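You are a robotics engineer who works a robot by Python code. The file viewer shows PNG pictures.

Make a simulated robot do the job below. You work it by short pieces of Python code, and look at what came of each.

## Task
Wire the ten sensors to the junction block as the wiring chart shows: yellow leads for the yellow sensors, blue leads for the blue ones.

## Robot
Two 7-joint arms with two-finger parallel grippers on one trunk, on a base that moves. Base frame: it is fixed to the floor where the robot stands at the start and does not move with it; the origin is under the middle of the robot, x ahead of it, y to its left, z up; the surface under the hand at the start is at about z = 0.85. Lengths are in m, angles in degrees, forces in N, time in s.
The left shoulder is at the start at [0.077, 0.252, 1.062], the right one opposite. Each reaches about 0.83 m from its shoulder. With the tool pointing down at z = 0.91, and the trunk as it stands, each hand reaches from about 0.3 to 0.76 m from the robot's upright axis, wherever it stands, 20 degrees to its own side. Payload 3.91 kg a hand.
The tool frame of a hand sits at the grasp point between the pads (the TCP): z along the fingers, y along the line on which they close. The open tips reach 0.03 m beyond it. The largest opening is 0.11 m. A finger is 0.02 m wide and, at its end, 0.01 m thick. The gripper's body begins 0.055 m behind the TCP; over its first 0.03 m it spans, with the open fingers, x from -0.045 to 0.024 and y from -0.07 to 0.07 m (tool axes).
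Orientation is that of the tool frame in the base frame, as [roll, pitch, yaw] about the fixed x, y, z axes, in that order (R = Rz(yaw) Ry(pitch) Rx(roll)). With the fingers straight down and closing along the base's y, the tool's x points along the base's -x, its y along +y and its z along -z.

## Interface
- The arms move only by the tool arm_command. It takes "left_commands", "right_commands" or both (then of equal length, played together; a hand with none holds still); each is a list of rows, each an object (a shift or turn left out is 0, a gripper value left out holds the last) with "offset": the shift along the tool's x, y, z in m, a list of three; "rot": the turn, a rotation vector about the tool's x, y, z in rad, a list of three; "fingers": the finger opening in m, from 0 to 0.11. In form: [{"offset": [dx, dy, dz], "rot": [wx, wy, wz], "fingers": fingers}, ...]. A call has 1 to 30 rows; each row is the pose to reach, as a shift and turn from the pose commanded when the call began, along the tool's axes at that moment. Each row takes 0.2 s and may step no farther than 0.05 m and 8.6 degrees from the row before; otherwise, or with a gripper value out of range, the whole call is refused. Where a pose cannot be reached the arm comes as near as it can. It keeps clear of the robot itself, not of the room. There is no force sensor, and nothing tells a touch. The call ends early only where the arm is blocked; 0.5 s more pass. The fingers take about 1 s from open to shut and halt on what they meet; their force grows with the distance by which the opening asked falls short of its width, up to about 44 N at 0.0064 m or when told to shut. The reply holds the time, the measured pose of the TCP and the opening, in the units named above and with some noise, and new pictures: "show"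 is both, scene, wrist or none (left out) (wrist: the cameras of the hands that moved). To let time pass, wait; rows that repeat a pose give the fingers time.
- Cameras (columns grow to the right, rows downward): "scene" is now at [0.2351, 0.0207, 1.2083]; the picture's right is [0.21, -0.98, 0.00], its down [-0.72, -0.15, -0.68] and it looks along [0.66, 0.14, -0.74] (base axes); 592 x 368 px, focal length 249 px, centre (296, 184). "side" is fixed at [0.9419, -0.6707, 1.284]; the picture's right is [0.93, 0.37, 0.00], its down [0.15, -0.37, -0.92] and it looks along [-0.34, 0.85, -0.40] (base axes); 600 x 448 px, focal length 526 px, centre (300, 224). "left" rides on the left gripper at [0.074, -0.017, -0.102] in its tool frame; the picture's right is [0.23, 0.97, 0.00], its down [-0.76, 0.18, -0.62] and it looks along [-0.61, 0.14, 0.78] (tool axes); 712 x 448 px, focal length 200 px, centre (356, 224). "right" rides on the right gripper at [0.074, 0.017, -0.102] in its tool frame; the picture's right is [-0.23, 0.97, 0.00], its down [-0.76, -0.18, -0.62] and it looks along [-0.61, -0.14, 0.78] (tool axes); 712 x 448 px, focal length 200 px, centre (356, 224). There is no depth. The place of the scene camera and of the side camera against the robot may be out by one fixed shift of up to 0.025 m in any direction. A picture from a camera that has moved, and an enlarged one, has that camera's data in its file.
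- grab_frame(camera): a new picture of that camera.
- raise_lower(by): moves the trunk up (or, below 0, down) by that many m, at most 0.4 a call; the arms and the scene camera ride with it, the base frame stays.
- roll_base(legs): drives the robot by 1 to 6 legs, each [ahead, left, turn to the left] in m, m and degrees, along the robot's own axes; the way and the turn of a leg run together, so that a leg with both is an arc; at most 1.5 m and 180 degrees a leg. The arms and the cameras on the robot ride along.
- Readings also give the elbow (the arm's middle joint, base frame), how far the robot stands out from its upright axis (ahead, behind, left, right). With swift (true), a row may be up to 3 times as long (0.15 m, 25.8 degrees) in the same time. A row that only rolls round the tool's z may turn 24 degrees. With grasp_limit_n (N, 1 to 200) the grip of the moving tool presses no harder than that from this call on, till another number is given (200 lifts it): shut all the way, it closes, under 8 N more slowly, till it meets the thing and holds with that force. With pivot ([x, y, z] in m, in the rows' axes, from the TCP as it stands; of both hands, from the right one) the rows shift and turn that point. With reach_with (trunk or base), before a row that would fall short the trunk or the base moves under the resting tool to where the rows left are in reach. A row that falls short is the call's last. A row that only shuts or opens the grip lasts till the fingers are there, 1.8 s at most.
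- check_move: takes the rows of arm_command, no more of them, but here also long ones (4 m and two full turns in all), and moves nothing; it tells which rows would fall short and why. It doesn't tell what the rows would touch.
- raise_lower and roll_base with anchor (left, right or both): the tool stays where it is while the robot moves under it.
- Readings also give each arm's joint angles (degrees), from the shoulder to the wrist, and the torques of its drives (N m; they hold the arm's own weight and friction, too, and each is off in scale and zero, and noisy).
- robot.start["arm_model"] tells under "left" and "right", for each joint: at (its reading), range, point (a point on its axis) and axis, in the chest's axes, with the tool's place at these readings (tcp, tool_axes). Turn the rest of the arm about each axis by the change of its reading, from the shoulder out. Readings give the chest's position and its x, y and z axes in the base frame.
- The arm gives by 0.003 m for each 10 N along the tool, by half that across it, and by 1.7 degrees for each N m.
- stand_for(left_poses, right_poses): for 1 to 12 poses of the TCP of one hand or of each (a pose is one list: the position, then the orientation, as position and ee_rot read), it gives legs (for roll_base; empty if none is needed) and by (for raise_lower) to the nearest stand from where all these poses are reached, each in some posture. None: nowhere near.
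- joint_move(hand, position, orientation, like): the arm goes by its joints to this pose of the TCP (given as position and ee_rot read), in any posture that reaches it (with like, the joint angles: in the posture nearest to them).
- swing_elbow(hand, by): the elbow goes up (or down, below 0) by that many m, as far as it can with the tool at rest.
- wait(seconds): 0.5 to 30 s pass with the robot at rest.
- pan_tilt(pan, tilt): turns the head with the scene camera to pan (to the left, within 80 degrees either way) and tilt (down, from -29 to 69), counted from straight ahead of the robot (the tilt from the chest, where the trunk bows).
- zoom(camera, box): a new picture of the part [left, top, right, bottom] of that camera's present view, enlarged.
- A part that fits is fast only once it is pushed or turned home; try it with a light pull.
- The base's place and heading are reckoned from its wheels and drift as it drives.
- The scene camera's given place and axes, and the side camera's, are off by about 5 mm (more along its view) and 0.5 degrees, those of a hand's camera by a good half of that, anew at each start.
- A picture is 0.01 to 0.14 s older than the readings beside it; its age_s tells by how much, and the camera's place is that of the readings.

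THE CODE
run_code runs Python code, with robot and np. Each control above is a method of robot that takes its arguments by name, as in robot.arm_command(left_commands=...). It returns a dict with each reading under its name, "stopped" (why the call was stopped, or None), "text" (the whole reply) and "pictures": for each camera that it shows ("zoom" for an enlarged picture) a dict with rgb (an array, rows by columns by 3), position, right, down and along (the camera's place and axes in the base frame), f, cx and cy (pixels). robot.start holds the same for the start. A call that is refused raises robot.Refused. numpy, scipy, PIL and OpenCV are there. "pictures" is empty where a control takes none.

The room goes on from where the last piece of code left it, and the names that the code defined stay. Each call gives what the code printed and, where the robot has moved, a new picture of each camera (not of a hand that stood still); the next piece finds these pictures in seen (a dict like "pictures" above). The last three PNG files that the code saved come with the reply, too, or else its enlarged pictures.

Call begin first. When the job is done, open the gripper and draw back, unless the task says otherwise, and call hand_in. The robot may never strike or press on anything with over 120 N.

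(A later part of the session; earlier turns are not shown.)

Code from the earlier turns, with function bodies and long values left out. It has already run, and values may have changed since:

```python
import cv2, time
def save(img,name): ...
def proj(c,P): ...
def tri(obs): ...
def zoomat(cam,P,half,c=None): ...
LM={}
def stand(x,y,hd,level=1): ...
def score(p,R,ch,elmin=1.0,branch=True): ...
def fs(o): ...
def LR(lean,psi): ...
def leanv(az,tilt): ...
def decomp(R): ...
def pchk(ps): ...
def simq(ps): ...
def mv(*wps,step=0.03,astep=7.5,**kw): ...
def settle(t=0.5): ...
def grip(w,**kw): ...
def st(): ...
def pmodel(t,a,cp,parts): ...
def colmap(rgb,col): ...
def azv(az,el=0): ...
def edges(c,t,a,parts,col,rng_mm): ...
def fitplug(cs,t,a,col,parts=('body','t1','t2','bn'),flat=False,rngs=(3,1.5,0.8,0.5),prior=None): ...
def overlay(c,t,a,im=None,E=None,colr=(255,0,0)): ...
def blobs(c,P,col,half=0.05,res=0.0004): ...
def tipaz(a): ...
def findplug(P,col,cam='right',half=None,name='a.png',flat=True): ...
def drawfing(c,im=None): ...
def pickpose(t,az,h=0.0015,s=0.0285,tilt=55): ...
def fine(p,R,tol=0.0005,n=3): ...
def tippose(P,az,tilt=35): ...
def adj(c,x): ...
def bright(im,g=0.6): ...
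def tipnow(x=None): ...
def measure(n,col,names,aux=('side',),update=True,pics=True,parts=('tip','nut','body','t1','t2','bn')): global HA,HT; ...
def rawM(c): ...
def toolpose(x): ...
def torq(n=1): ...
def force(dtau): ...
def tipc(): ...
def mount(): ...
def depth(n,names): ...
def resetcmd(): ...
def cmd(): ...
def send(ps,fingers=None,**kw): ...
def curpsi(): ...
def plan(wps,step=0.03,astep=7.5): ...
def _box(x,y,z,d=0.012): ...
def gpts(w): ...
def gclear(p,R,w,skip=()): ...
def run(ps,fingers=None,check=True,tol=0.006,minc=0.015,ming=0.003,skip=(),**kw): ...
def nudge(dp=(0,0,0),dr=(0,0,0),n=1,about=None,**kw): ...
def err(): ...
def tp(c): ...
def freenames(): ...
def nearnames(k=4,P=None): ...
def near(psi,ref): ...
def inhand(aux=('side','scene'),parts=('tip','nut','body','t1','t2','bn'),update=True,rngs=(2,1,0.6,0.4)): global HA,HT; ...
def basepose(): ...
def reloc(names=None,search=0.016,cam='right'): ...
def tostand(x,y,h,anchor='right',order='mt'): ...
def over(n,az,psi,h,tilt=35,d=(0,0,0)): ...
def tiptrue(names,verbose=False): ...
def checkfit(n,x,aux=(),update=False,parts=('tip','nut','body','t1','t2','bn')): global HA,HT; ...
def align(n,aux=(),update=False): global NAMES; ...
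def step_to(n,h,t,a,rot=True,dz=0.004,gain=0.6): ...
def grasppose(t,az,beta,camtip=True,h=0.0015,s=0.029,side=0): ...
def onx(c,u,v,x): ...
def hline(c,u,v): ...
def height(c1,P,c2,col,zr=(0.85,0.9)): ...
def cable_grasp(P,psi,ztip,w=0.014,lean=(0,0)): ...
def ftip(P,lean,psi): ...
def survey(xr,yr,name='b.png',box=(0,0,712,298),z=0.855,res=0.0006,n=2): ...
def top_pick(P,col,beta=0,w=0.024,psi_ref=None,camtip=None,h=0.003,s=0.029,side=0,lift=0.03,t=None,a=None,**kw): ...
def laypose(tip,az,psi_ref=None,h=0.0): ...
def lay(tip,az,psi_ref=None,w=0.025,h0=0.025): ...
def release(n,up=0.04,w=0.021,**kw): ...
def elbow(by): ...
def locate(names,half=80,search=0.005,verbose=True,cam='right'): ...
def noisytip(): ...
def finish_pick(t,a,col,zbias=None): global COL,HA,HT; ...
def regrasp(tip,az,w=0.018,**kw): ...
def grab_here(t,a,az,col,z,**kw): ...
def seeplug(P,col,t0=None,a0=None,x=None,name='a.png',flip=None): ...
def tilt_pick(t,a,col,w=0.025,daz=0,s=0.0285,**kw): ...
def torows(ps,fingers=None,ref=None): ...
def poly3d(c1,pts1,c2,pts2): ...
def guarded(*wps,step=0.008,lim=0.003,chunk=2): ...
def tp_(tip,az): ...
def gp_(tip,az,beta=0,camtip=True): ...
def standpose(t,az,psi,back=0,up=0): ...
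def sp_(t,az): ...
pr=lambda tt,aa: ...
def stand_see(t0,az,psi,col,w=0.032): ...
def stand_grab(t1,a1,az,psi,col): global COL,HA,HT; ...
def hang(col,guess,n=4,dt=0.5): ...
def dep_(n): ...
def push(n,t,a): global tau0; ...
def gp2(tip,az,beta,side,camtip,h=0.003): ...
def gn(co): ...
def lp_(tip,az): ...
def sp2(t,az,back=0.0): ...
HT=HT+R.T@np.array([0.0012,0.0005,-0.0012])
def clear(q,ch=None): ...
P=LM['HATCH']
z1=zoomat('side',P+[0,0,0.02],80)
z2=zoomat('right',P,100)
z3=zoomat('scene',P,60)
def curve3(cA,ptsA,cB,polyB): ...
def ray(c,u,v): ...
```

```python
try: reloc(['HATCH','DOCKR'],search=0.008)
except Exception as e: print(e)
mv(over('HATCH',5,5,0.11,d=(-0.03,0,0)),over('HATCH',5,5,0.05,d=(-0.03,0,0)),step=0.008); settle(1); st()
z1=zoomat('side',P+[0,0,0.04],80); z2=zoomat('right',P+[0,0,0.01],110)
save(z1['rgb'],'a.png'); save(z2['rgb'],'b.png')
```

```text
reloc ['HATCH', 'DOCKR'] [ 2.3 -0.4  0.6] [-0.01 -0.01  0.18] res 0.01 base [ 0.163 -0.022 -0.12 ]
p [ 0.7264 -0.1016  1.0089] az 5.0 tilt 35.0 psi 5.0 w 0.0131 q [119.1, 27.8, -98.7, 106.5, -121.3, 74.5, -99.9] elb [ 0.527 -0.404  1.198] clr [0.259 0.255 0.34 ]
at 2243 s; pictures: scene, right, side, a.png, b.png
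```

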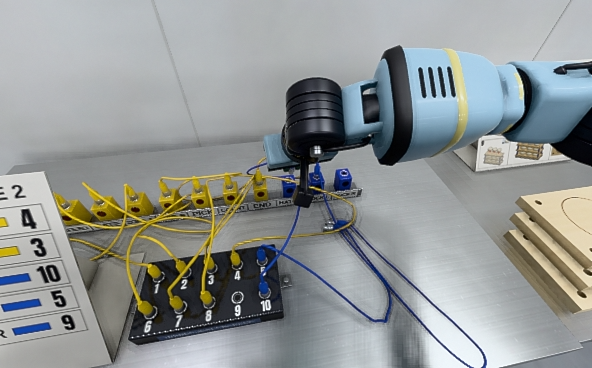

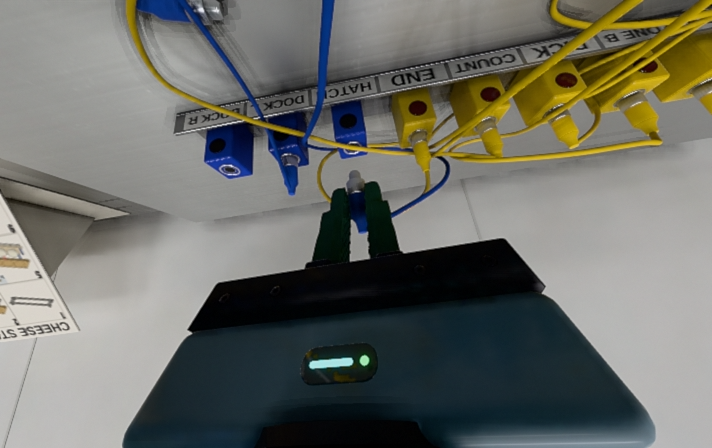

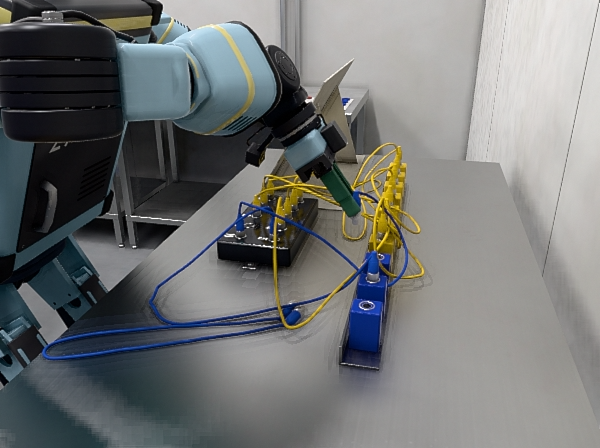

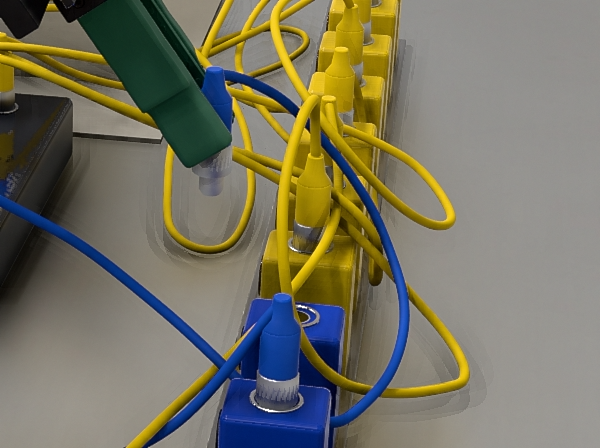

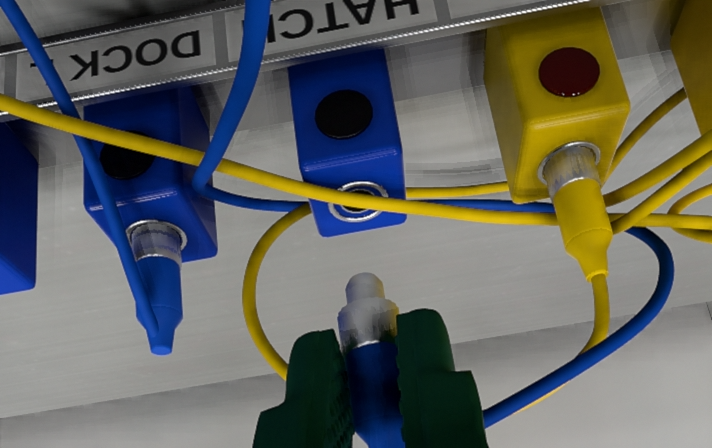

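```python
z1=zoomat('side',P+[0,0,0.015],50); z2=zoomat('right',P,60)
save(bright(z1['rgb'],0.8),'a.png'); save(bright(z2['rgb'],0.8),'b.png')
print((z2['position']-P)*1000,(z1['position']-P)*1000, proj(z1,P), proj(z2,P))
```

```text
[-177.7631    5.0981  138.3751] [  49.3422 -700.5845  356.5305] [297.9885 279.5254] [357.1081 222.7015]
at 2243 s; pictures: a.png, b.png
```

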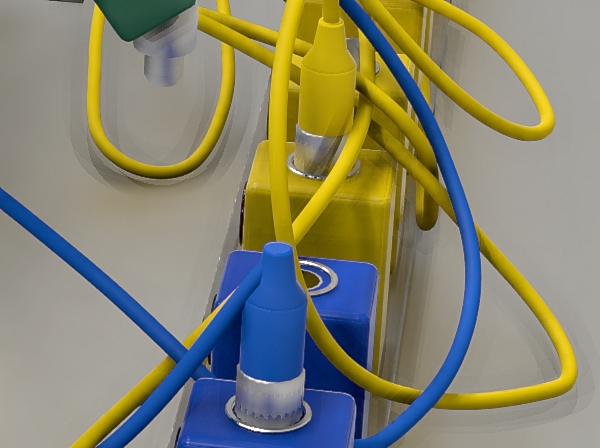

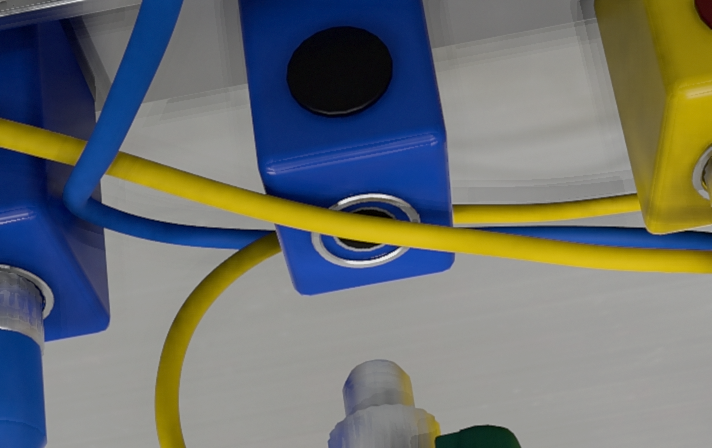

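```python
mv(over('HATCH',5,5,0.016,d=(-0.03,0,0)),over('HATCH',5,5,0.014,d=(0.001,0,0)),step=0.006); settle(1); st()
t,a,x,got=tiptrue(['HATCH','DOCKR'],True); print((t-P)*1000,got)
z1=zoomat('side',P+[0,0,0.03],70); z2=zoomat('right',P,70)
save(bright(z1['rgb'],0.8),'a.png'); save(bright(z2['rgb'],0.8),'b.png')
```

```text
p [ 0.757  -0.1023  0.9734] az 5.0 tilt 35.0 psi 5.0 w 0.0131 q [115.2, 25.8, -100.3, 98.9, -124.1, 69.7, -102.9] elb [ 0.527 -0.39   1.173] clr [0.267 0.223 0.309]
locate ['DOCKR'] shift mm [-0.61 -0.07  0.78] deg [ 0.    0.01 -0.  ] res 0.5
[-1.4418 -2.2685 13.1841] ['DOCKR']
at 2247 s; pictures: scene, right, side, a.png, b.png
```

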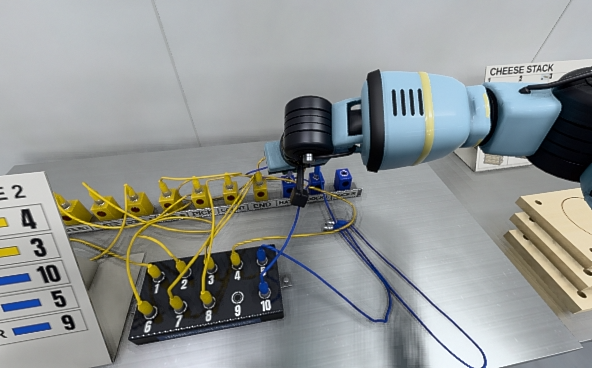

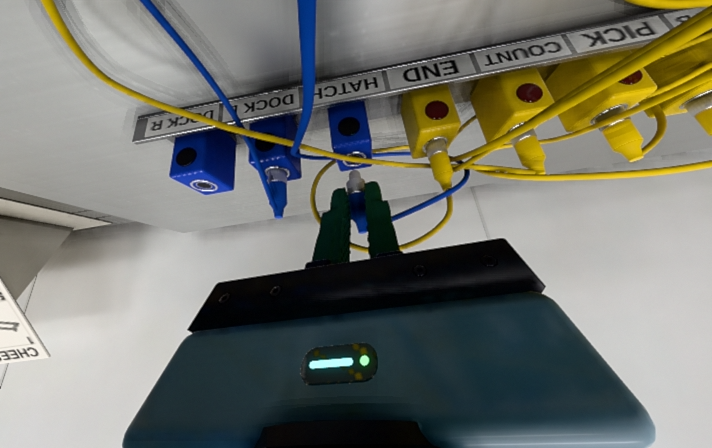

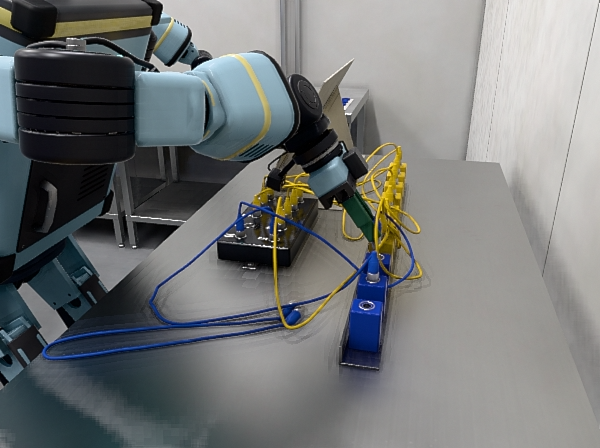

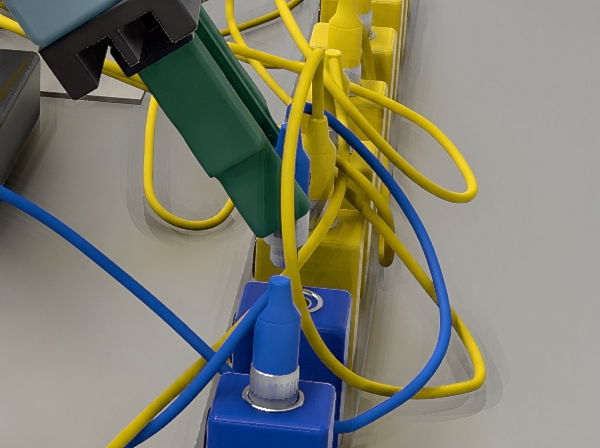

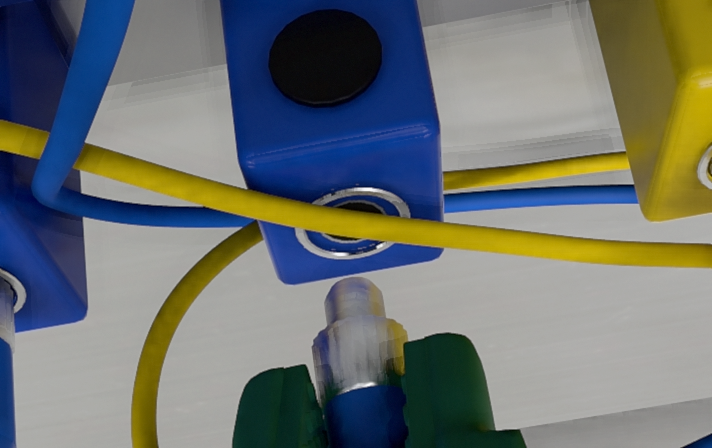

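```python
nudge([0.005,0.002,0],n=2); nudge([0,0,-0.007],n=3); settle()
t,a,x,got=tiptrue(['HATCH','DOCKR'],True); print((t-P)*1000,got)
t,a=checkfit('HATCH',x,('side',),False)
```

```text
locate ['HATCH', 'DOCKR'] shift mm [-1.11  0.55 -0.79] deg [ 0.03 -0.08 -0.09] res 3.0
[3.4356 1.2279 6.8739] ['HATCH', 'DOCKR']
 fit 117 70 0.178 change mm [-0.38 -0.28  0.55] tip-socket [3.06 0.95 7.42] lean [-2.   0.5]
at 2249 s; pictures: scene, right, side, m.png
```

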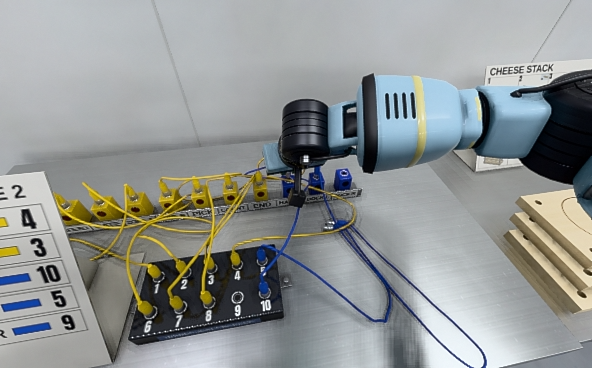

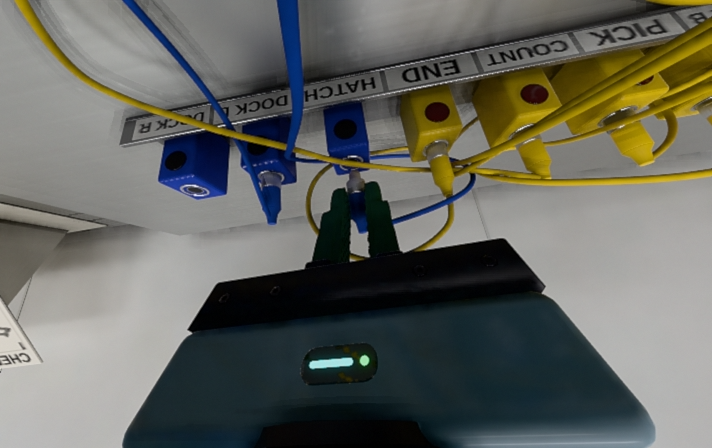

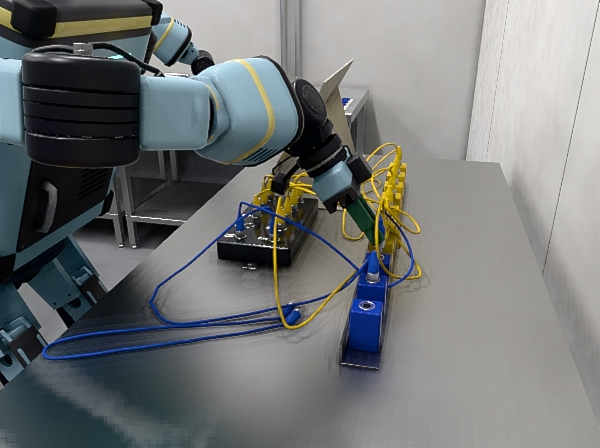

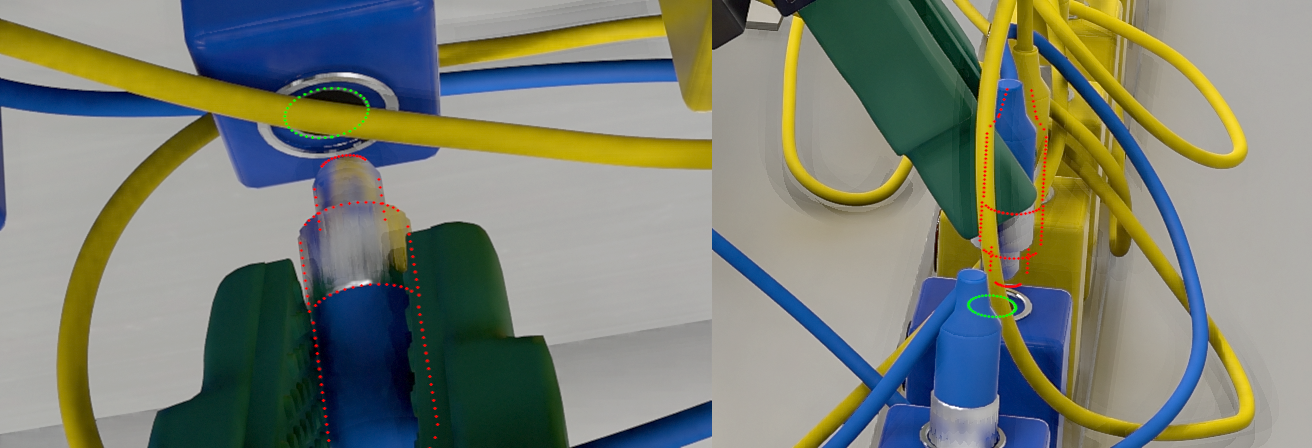

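```python
HTold=HT.copy()
vcam=np.array([0.074,0.017,-0.102]); los=(HT-vcam)/np.linalg.norm(HT-vcam)
HT=HTold-los*0.003
t,a,x,got=tiptrue(['HATCH','DOCKR'],True); print((t-P)*1000,got)
t,a=checkfit('HATCH',x,('side',),False)
zs=zoomat('side',P+[0,0,0.018],50); im=overlay(zs,t,a); th=np.linspace(0,2*np.pi,40)
for nme in ('HATCH','DOCKL','END'):
  for u,v in proj(zs,LM[nme]+np.c_[np.cos(th),np.sin(th),0*th]*0.0104): cv2.circle(im,(int((u-.5)*16),int((v-.5)*16)),10,(0,255,0),-1,cv2.LINE_AA,4)
save(cv2.resize(np.hstack([bright(zs['rgb'],0.8)[:,200:400],bright(im,0.8)[:,200:400]]),None,fx=2.2,fy=2.2,interpolation=cv2.INTER_CUBIC),'a.png')
```

```text
locate ['DOCKR'] shift mm [-0.72 -0.07 -0.97] deg [ 0.    0.01 -0.  ] res 0.3
[1.168  0.8538 8.0849] ['DOCKR']
 fit 117 69 0.146 change mm [ 0.15 -0.18 -0.58] tip-socket [1.32 0.67 7.51] lean [0.1 0.5]
at 2249 s; pictures: m.png, a.png
```

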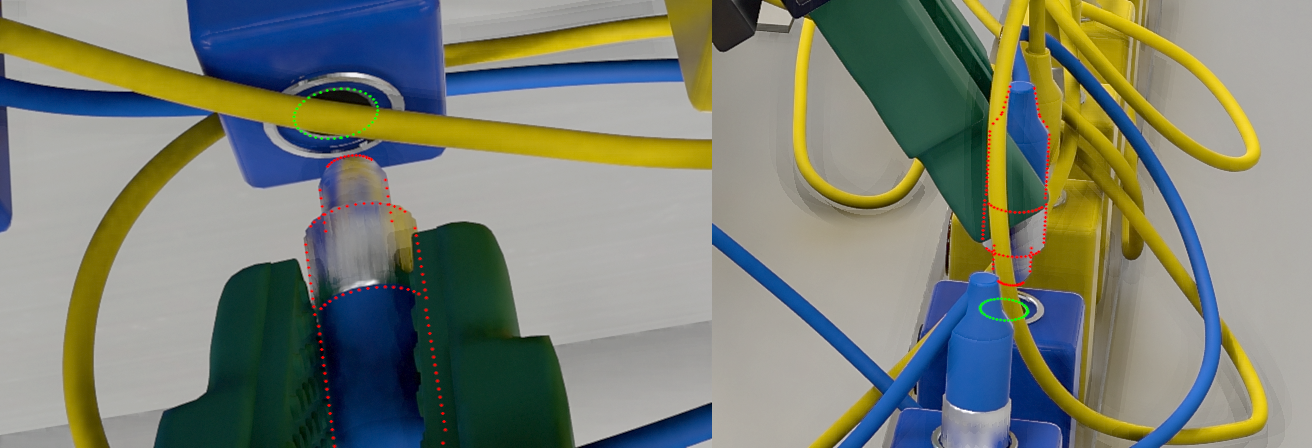

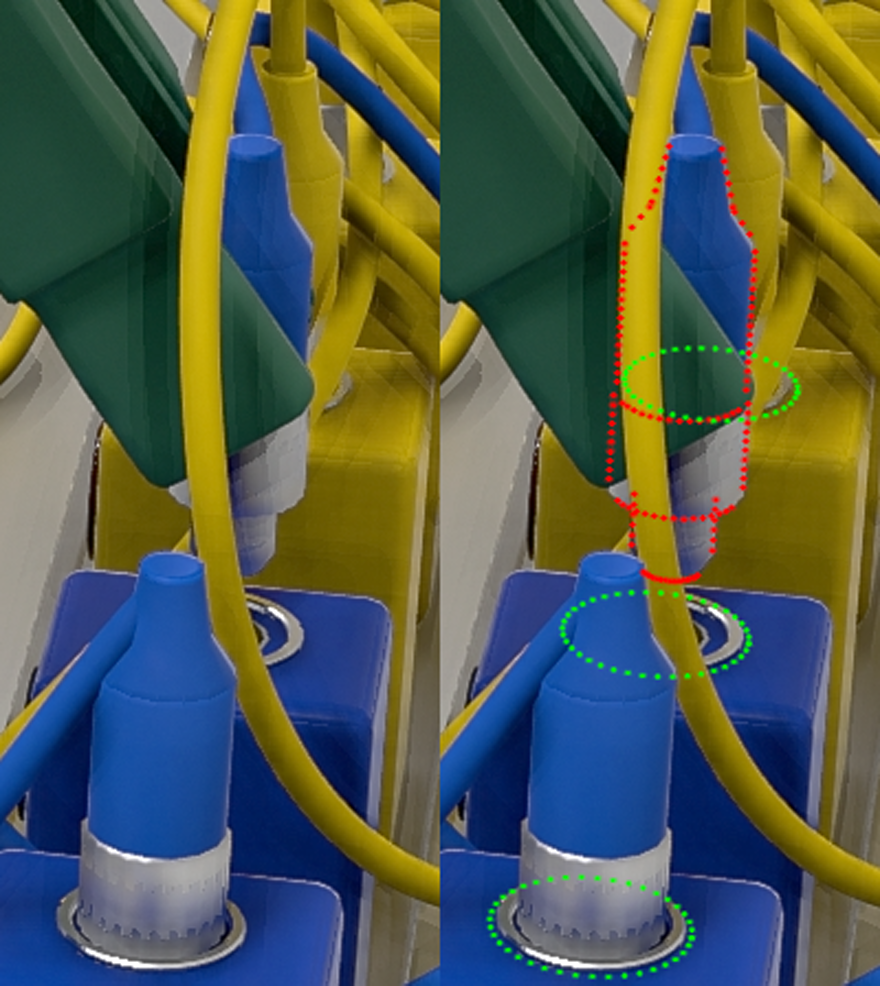

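```python
nudge([0.001,0,-0.006],n=3); settle()
za=zoomat('right',P,70)
nudge([-0.022,0,0],n=8); settle(1)
zb=zoomat('right',P,70); zc=zoomat('side',P+[0,0,0.018],60)
nudge([0.020,0,0.002],n=8); settle(1)
zd=zoomat('right',P,70)
save(np.hstack([bright(za['rgb'],0.8),bright(zb['rgb'],0.8)]),'a.png'); save(bright(zc['rgb'],0.8),'b.png'); save(bright(zd['rgb'],0.8),'c.png')
```

```text
at 2256 s; pictures: scene, right, side, a.png, b.png, c.png
```

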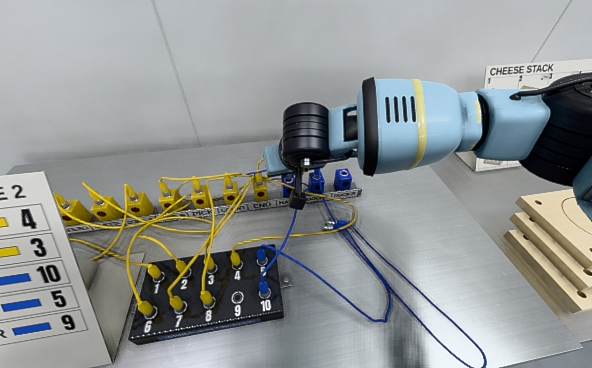

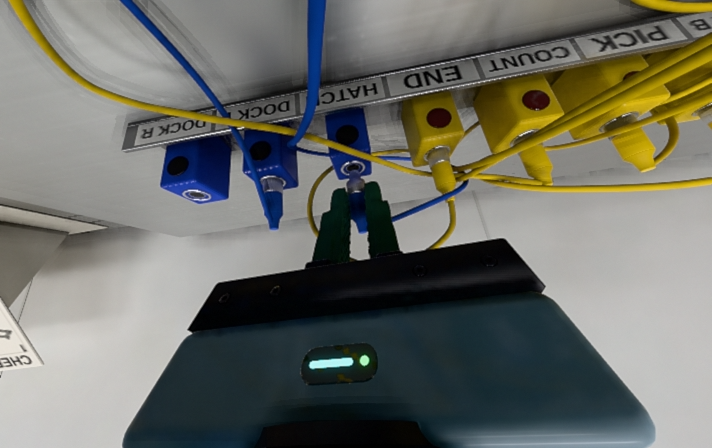

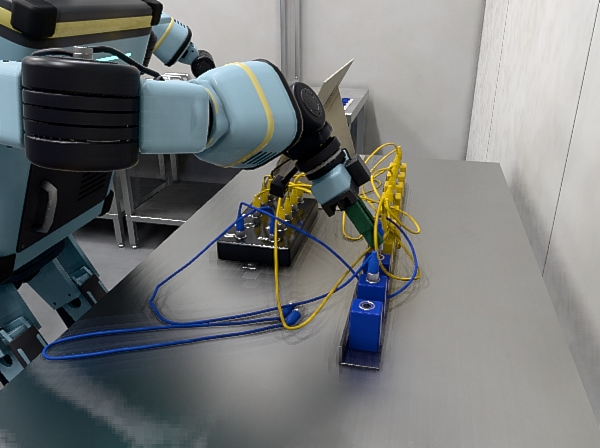

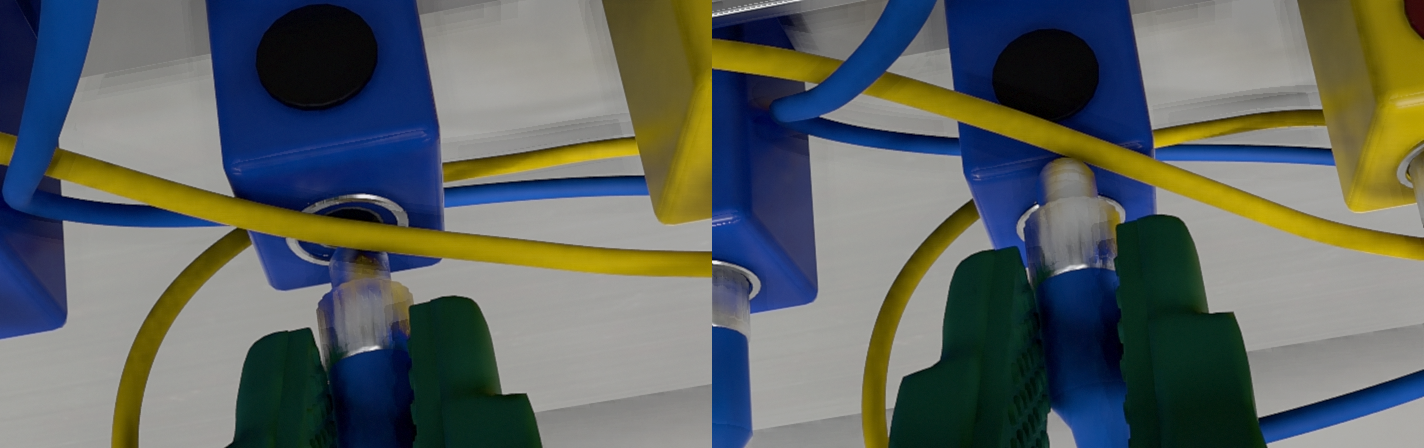

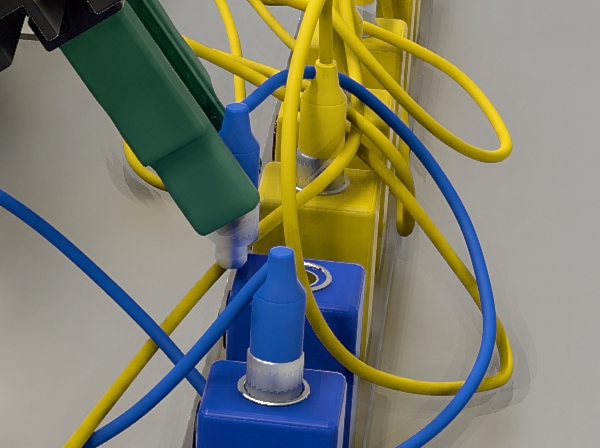

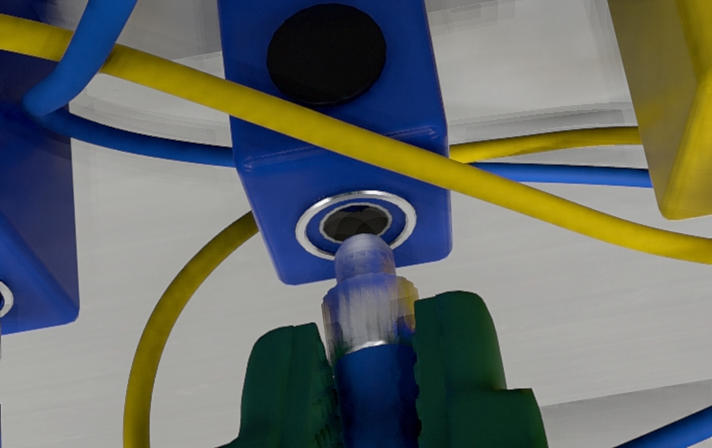

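```python
nudge([0,0,0.008],n=3); settle()
t,a=align('HATCH',aux=('side',),update=False); print(NAMES, HT)
```

```text
locate ['HATCH', 'DOCKR'] shift mm [-0.93 -0.72 -0.36] deg [-0.01  0.01  0.01] res 0.9
 fit 125 88 0.115 change mm [ 0.53 -0.27 -0.61] tip-socket [-0.21  0.58 12.16] lean [-0.3  0.5]
 at [0.2  0.45 8.76] [-0.3  0.1] ['HATCH', 'DOCKR']
 at [0.31 0.27 4.14] [-0.1  0. ] ['HATCH', 'DOCKR']
 fit 112 75 0.124 change mm [ 0.35 -0.22 -0.61] tip-socket [0.66 0.05 3.53] lean [-0.1  0.4]
['HATCH', 'DOCKR'] [0.0121 0.0003 0.0474]
at 2261 s; pictures: scene, side, m.png
```

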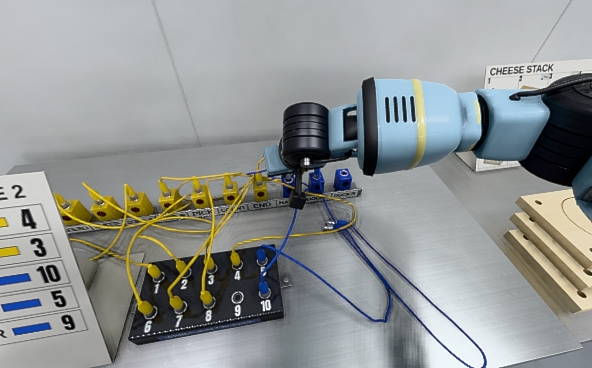

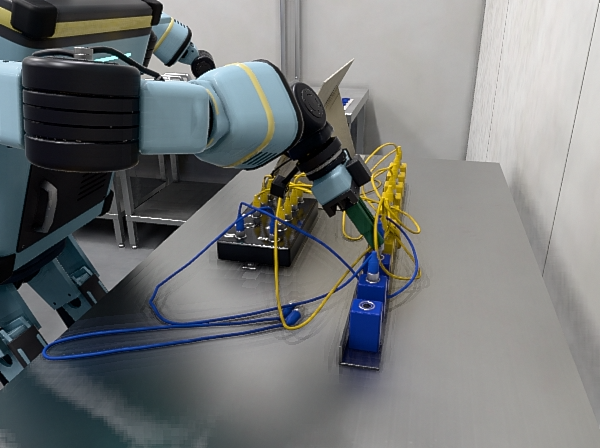

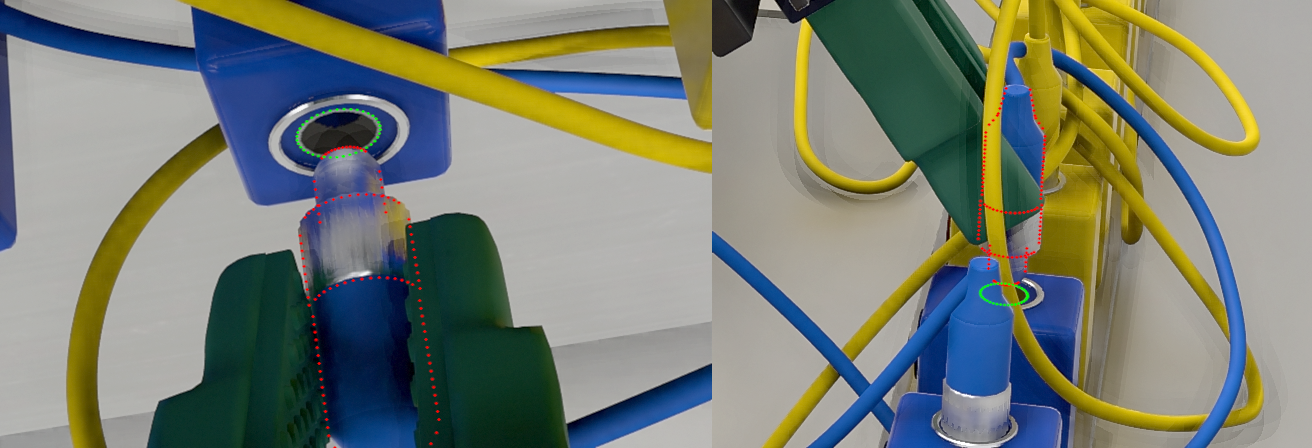

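```python
push('HATCH',t+np.array([0.0003,-0.0001,-0.0004]),a); st()
```

```text
enter [-0.09 -0.19 -3.59] F [ 0.1 -1.4  6.7] 1
 cmd -11.2 [-0.21  0.08 -5.03] F [-1.2 -2.3 11.4] 1
 cmd -15.4 [ 0.12 -0.38 -9.24] F [-0.3 -2.4 11. ] 1
 cmd -19.6 [-0.19 -0.11 -9.22] F [-2.1 -3.3 18.5] 1
 pull [ 0.05 -0.26 -9.37] F [ 0.   0.4 -2.6]
 end [ 0.06 -0.39 -9.37]
p [ 0.7622 -0.1014  0.948 ] az 5.1 tilt 34.8 psi 5.0 w 0.0131 q [115.1, 24.9, -102.4, 97.6, -125.4, 67.5, -101.7] elb [ 0.534 -0.389  1.167] clr [0.268 0.2   0.303]
at 2271 s; pictures: scene, right, side, m.png
```

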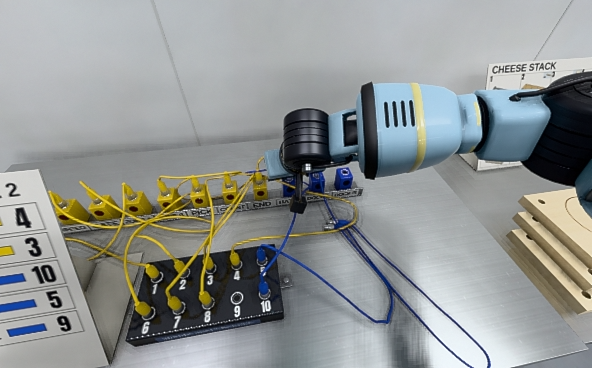

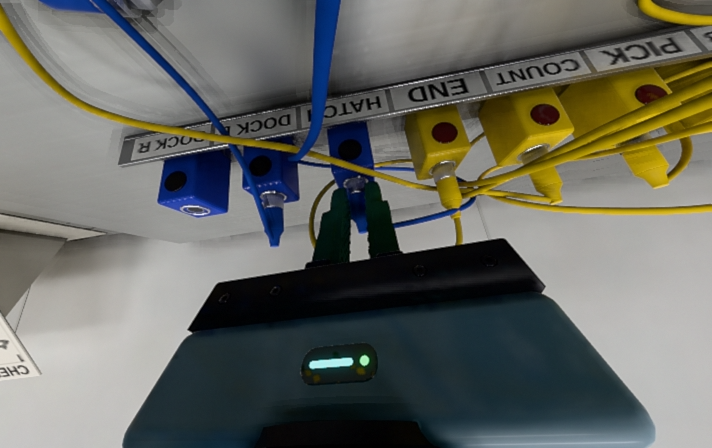

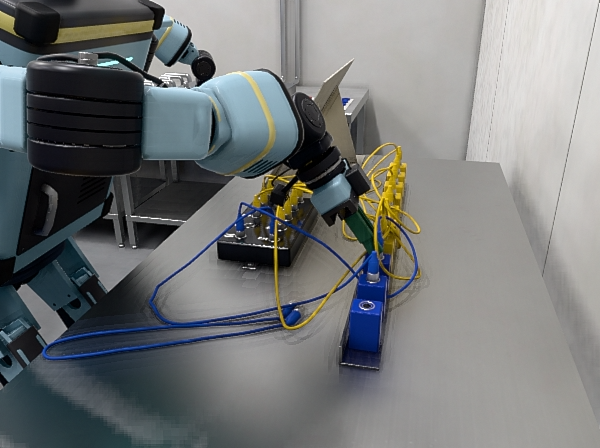

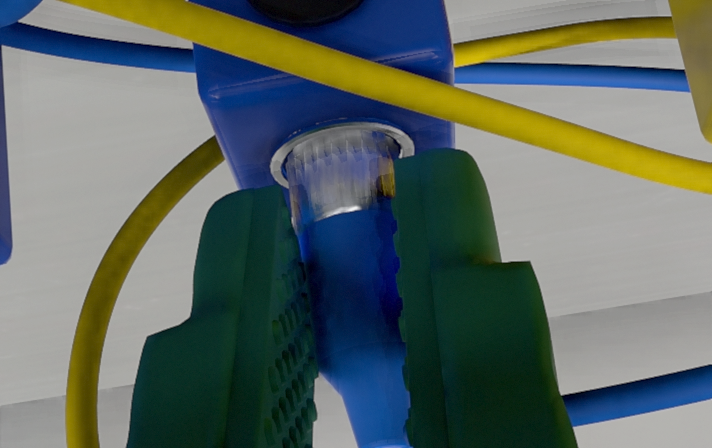

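```python
release('HATCH',up=0.06); st()
mv(([0.66,-0.2,1.12],leanv(5,20),0),step=0.025); settle(); st()
```

```text
p [ 0.7346 -0.1028  1.0438] az 5.1 tilt 34.8 psi 5.0 w 0.0212 q [123.8, 27.7, -96.6, 104.6, -115.8, 76.0, -103.4] elb [ 0.52  -0.401  1.221] clr [0.258 0.285 0.329]
p [ 0.6591 -0.2011  1.12  ] az 5.0 tilt 20.0 psi 0.0 w 0.0212 q [131.7, 43.8, -88.3, 113.1, -90.6, 89.2, -110.5] elb [ 0.466 -0.484  1.247] clr [0.352 0.328 0.392]
at 2276 s; pictures: scene, right, side
```

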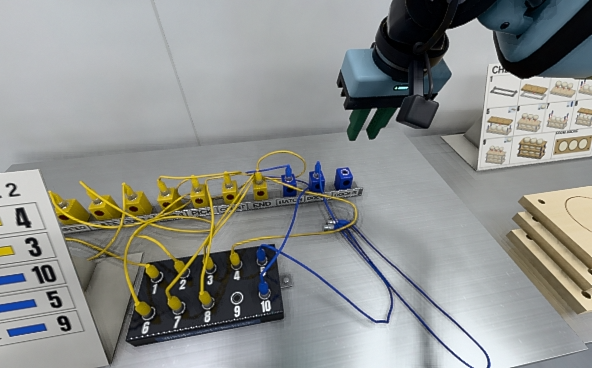

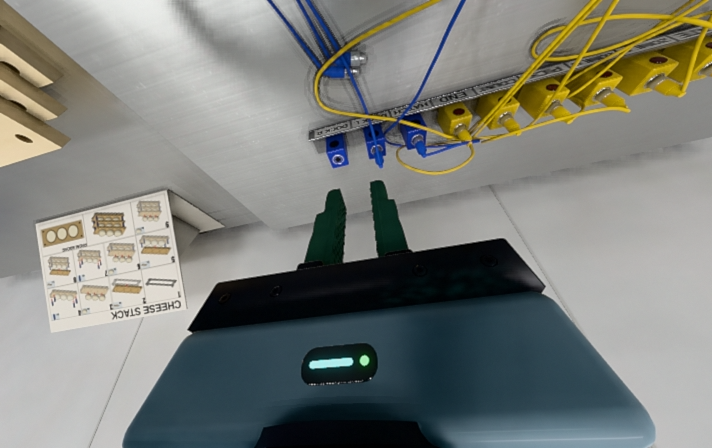

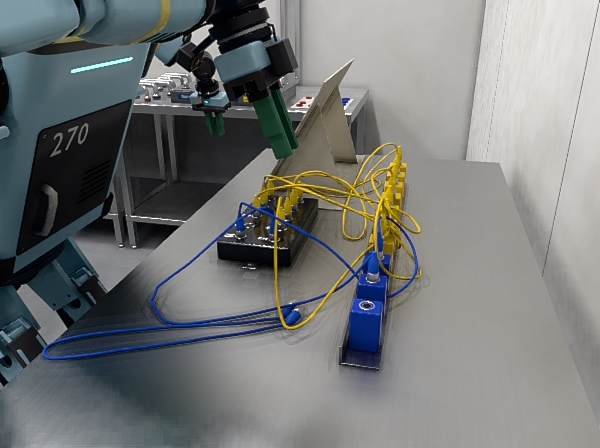

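```python
mv(([0.62,-0.27,1.08],leanv(20,12),0),step=0.025); settle(); st()
survey((0.35,0.85),(-0.55,-0.05),'b.png',res=0.0006)
z1=zoomat('side',np.array([0.66,-0.2,0.86]),70); save(z1['rgb'],'a.png')
```

```text
p [ 0.6195 -0.2731  1.0799] az 20.0 tilt 12.0 psi -0.0 w 0.0212 q [127.2, 57.9, -87.7, 119.1, -84.9, 89.6, -118.4] elb [ 0.418 -0.54   1.214] clr [0.425 0.295 0.422]
at 2278 s; pictures: scene, right, side, b.png, a.png
```

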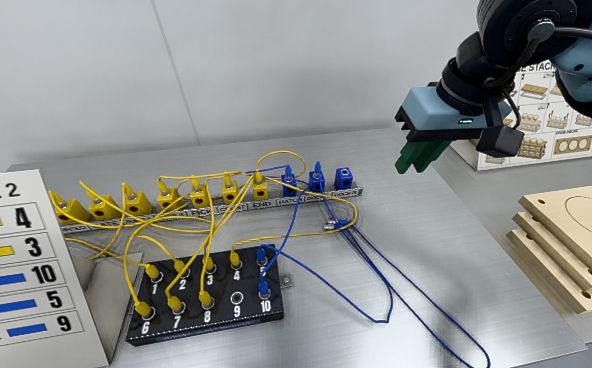

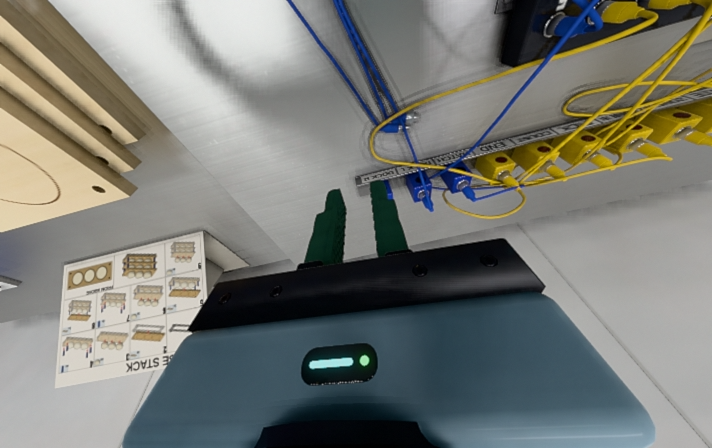

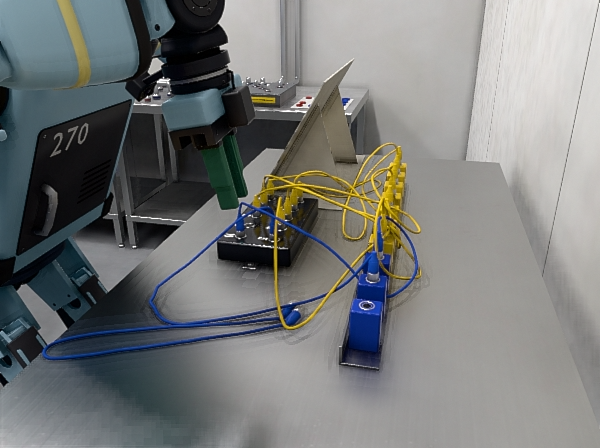

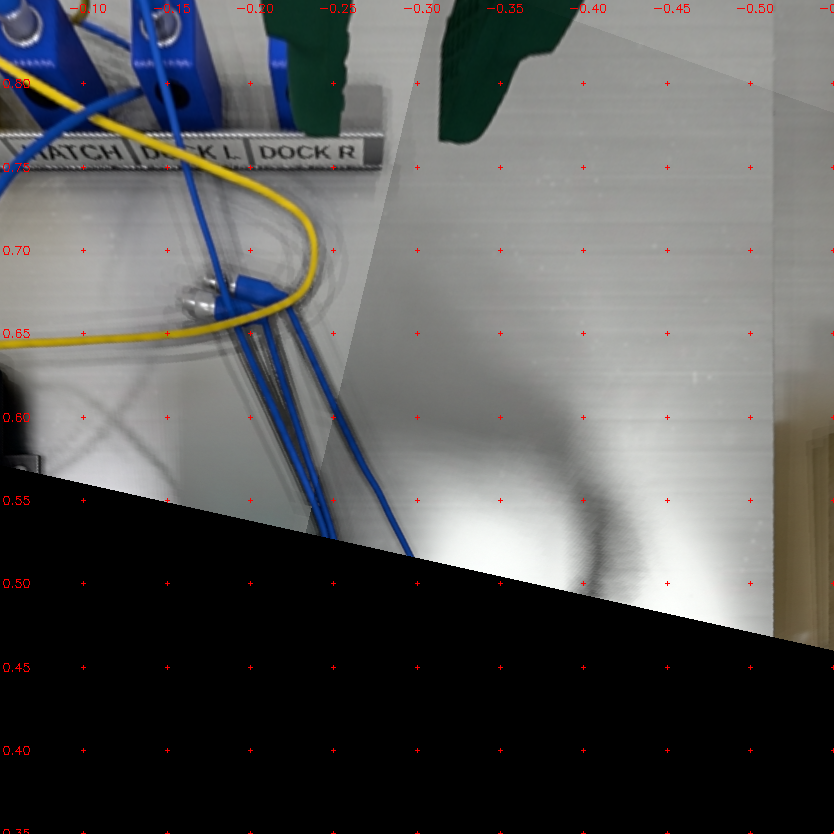

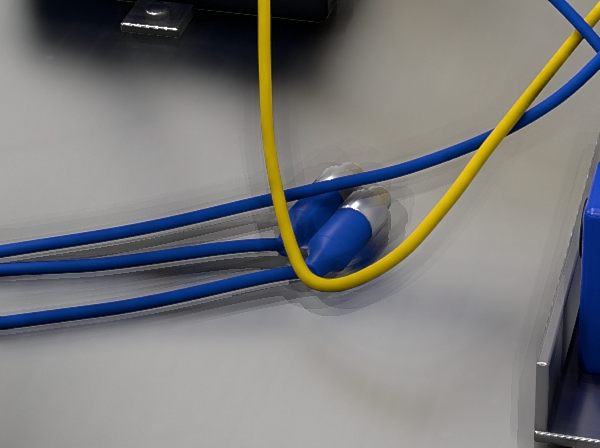

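```python
z2=zoomat('right',np.array([0.665,-0.2,0.857]),60); save(bright(z2['rgb'],0.7),'a.png')
for bs in [(0.16,-0.02,0),(0.10,-0.02,0),(0.05,-0.02,0)]:
    print('stand',bs)
    for tip in [(0.62,-0.30),(0.66,-0.32),(0.70,-0.33),(0.74,-0.36),(0.80,-0.38)]:
        print(tip,[ (az,fs(score(*tp_(tip,az),stand(*bs,level=0)))) for az in (-10,10,30,50,70,90)])
```

```text
stand (0.16, -0.02, 0)
(0.62, -0.3) [(-10, ' -- '), (10, ' -- '), (30, ' 0.0'), (50, ' 0.7'), (70, ' 0.5'), (90, ' 1.0')]
(0.66, -0.32) [(-10, ' -- '), (10, ' -- '), (30, ' 0.4'), (50, ' 1.1'), (70, ' 0.9'), (90, ' 1.1')]
(0.7, -0.33) [(-10, ' 0.2'), (10, ' 0.3'), (30, ' 0.8'), (50, ' 1.1'), (70, ' 1.2'), (90, ' 1.3')]
(0.74, -0.36) [(-10, ' 0.3'), (10, ' 0.6'), (30, ' 0.7'), (50, ' 0.9'), (70, ' 1.2'), (90, ' 1.2')]
(0.8, -0.38) [(-10, ' 0.5'), (10, ' 1.0'), (30, ' 1.0'), (50, ' 1.1'), (70, ' 1.3'), (90, ' -- ')]
stand (0.1, -0.02, 0)
(0.62, -0.3) [(-10, ' -- '), (10, ' 0.1'), (30, ' 0.5'), (50, ' 0.8'), (70, ' 1.0'), (90, ' 1.1')]
(0.66, -0.32) [(-10, ' 0.3'), (10, ' 0.5'), (30, ' 1.0'), (50, ' 1.1'), (70, ' 1.2'), (90, ' 1.3')]
(0.7, -0.33) [(-10, ' 0.4'), (10, ' 0.7'), (30, ' 0.9'), (50, ' 1.0'), (70, ' 1.2'), (90, ' 1.2')]
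(0.74, -0.36) [(-10, ' 0.5'), (10, ' 1.0'), (30, ' 1.1'), (50, ' 1.1'), (70, ' 1.2'), (90, ' 0.1')]
(0.8, -0.38) [(-10, ' 0.7'), (10, ' 1.2'), (30, ' 1.2'), (50, ' 1.2'), (70, ' 0.3'), (90, ' -- ')]
stand (0.05, -0.02, 0)
(0.62, -0.3) [(-10, ' 0.4'), (10, ' 0.4'), (30, ' 1.0'), (50, ' 1.2'), (70, ' 1.3'), (90, ' 1.3')]
(0.66, -0.32) [(-10, ' 0.5'), (10, ' 0.7'), (30, ' 1.0'), (50, ' 1.1'), (70, ' 1.2'), (90, ' 1.2')]
(0.7, -0.33) [(-10, ' 0.6'), (10, ' 0.8'), (30, ' 1.2'), (50, ' 1.2'), (70, ' 1.1'), (90, ' 0.3')]
(0.74, -0.36) [(-10, ' 0.7'), (10, ' 1.2'), (30, ' 1.4'), (50, ' 1.3'), (70, ' 0.9'), (90, ' -- ')]
(0.8, -0.38) [(-10, ' 1.0'), (10, ' 1.4'), (30, ' 1.4'), (50, ' 1.2'), (70, ' -- '), (90, ' -- ')]
at 2278 s; pictures: a.png
```

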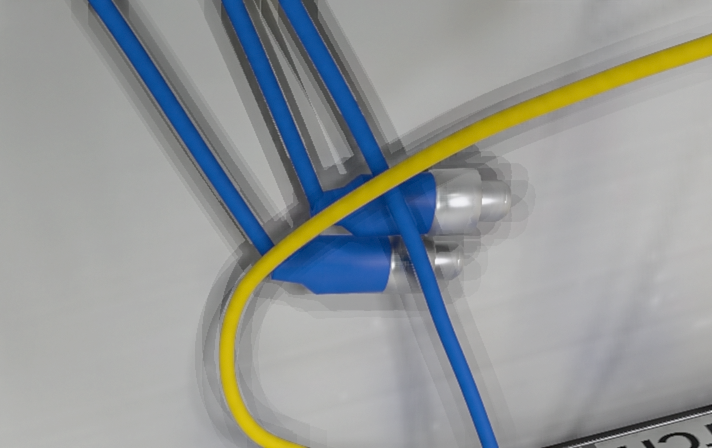

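```python
mv(([0.605,-0.254,0.99],(0,0),26),step=0.02,fingers=0.015); settle(); st()
survey((0.55,0.70),(-0.32,-0.17),'b.png',res=0.0003,z=0.8515)
```

```text
p [ 0.6043 -0.2551  0.9891] az 0.0 tilt 0.0 psi 26.0 w 0.015 q [121.5, 52.4, -96.3, 117.4, -86.2, 87.6, -141.5] elb [ 0.442 -0.519  1.192] clr [0.391 0.263 0.402]
at 2280 s; pictures: scene, right, side, b.png
```

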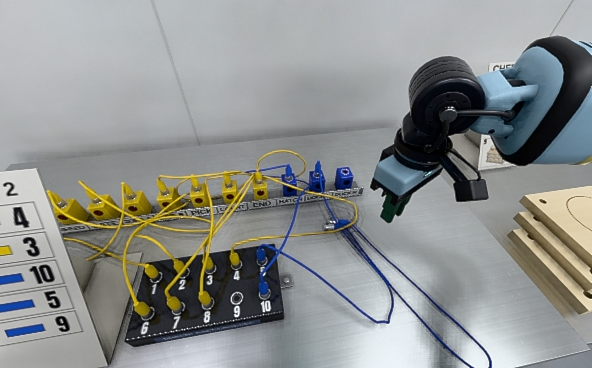

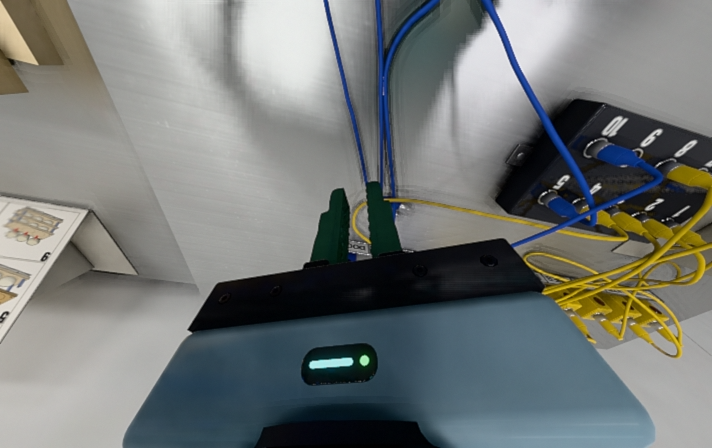

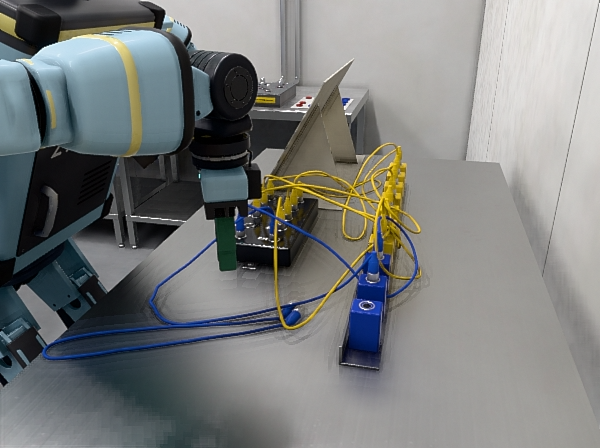

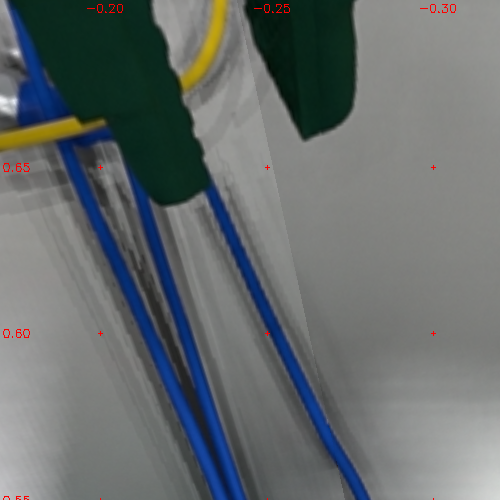

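```python
cable_grasp([0.60,-0.2528],25,0.8497); st()
```

```text
width 0.0021 bias [-1.4241 -0.9103 -0.4697]
p [ 0.6002 -0.2538  0.8988] az 0.0 tilt 0.0 psi 25.0 w 0.0021 q [110.5, 51.2, -100.8, 116.0, -97.5, 79.3, -139.3] elb [ 0.451 -0.513  1.151] clr [0.392 0.185 0.406]
at 2287 s; pictures: scene, right, side, a.png
```

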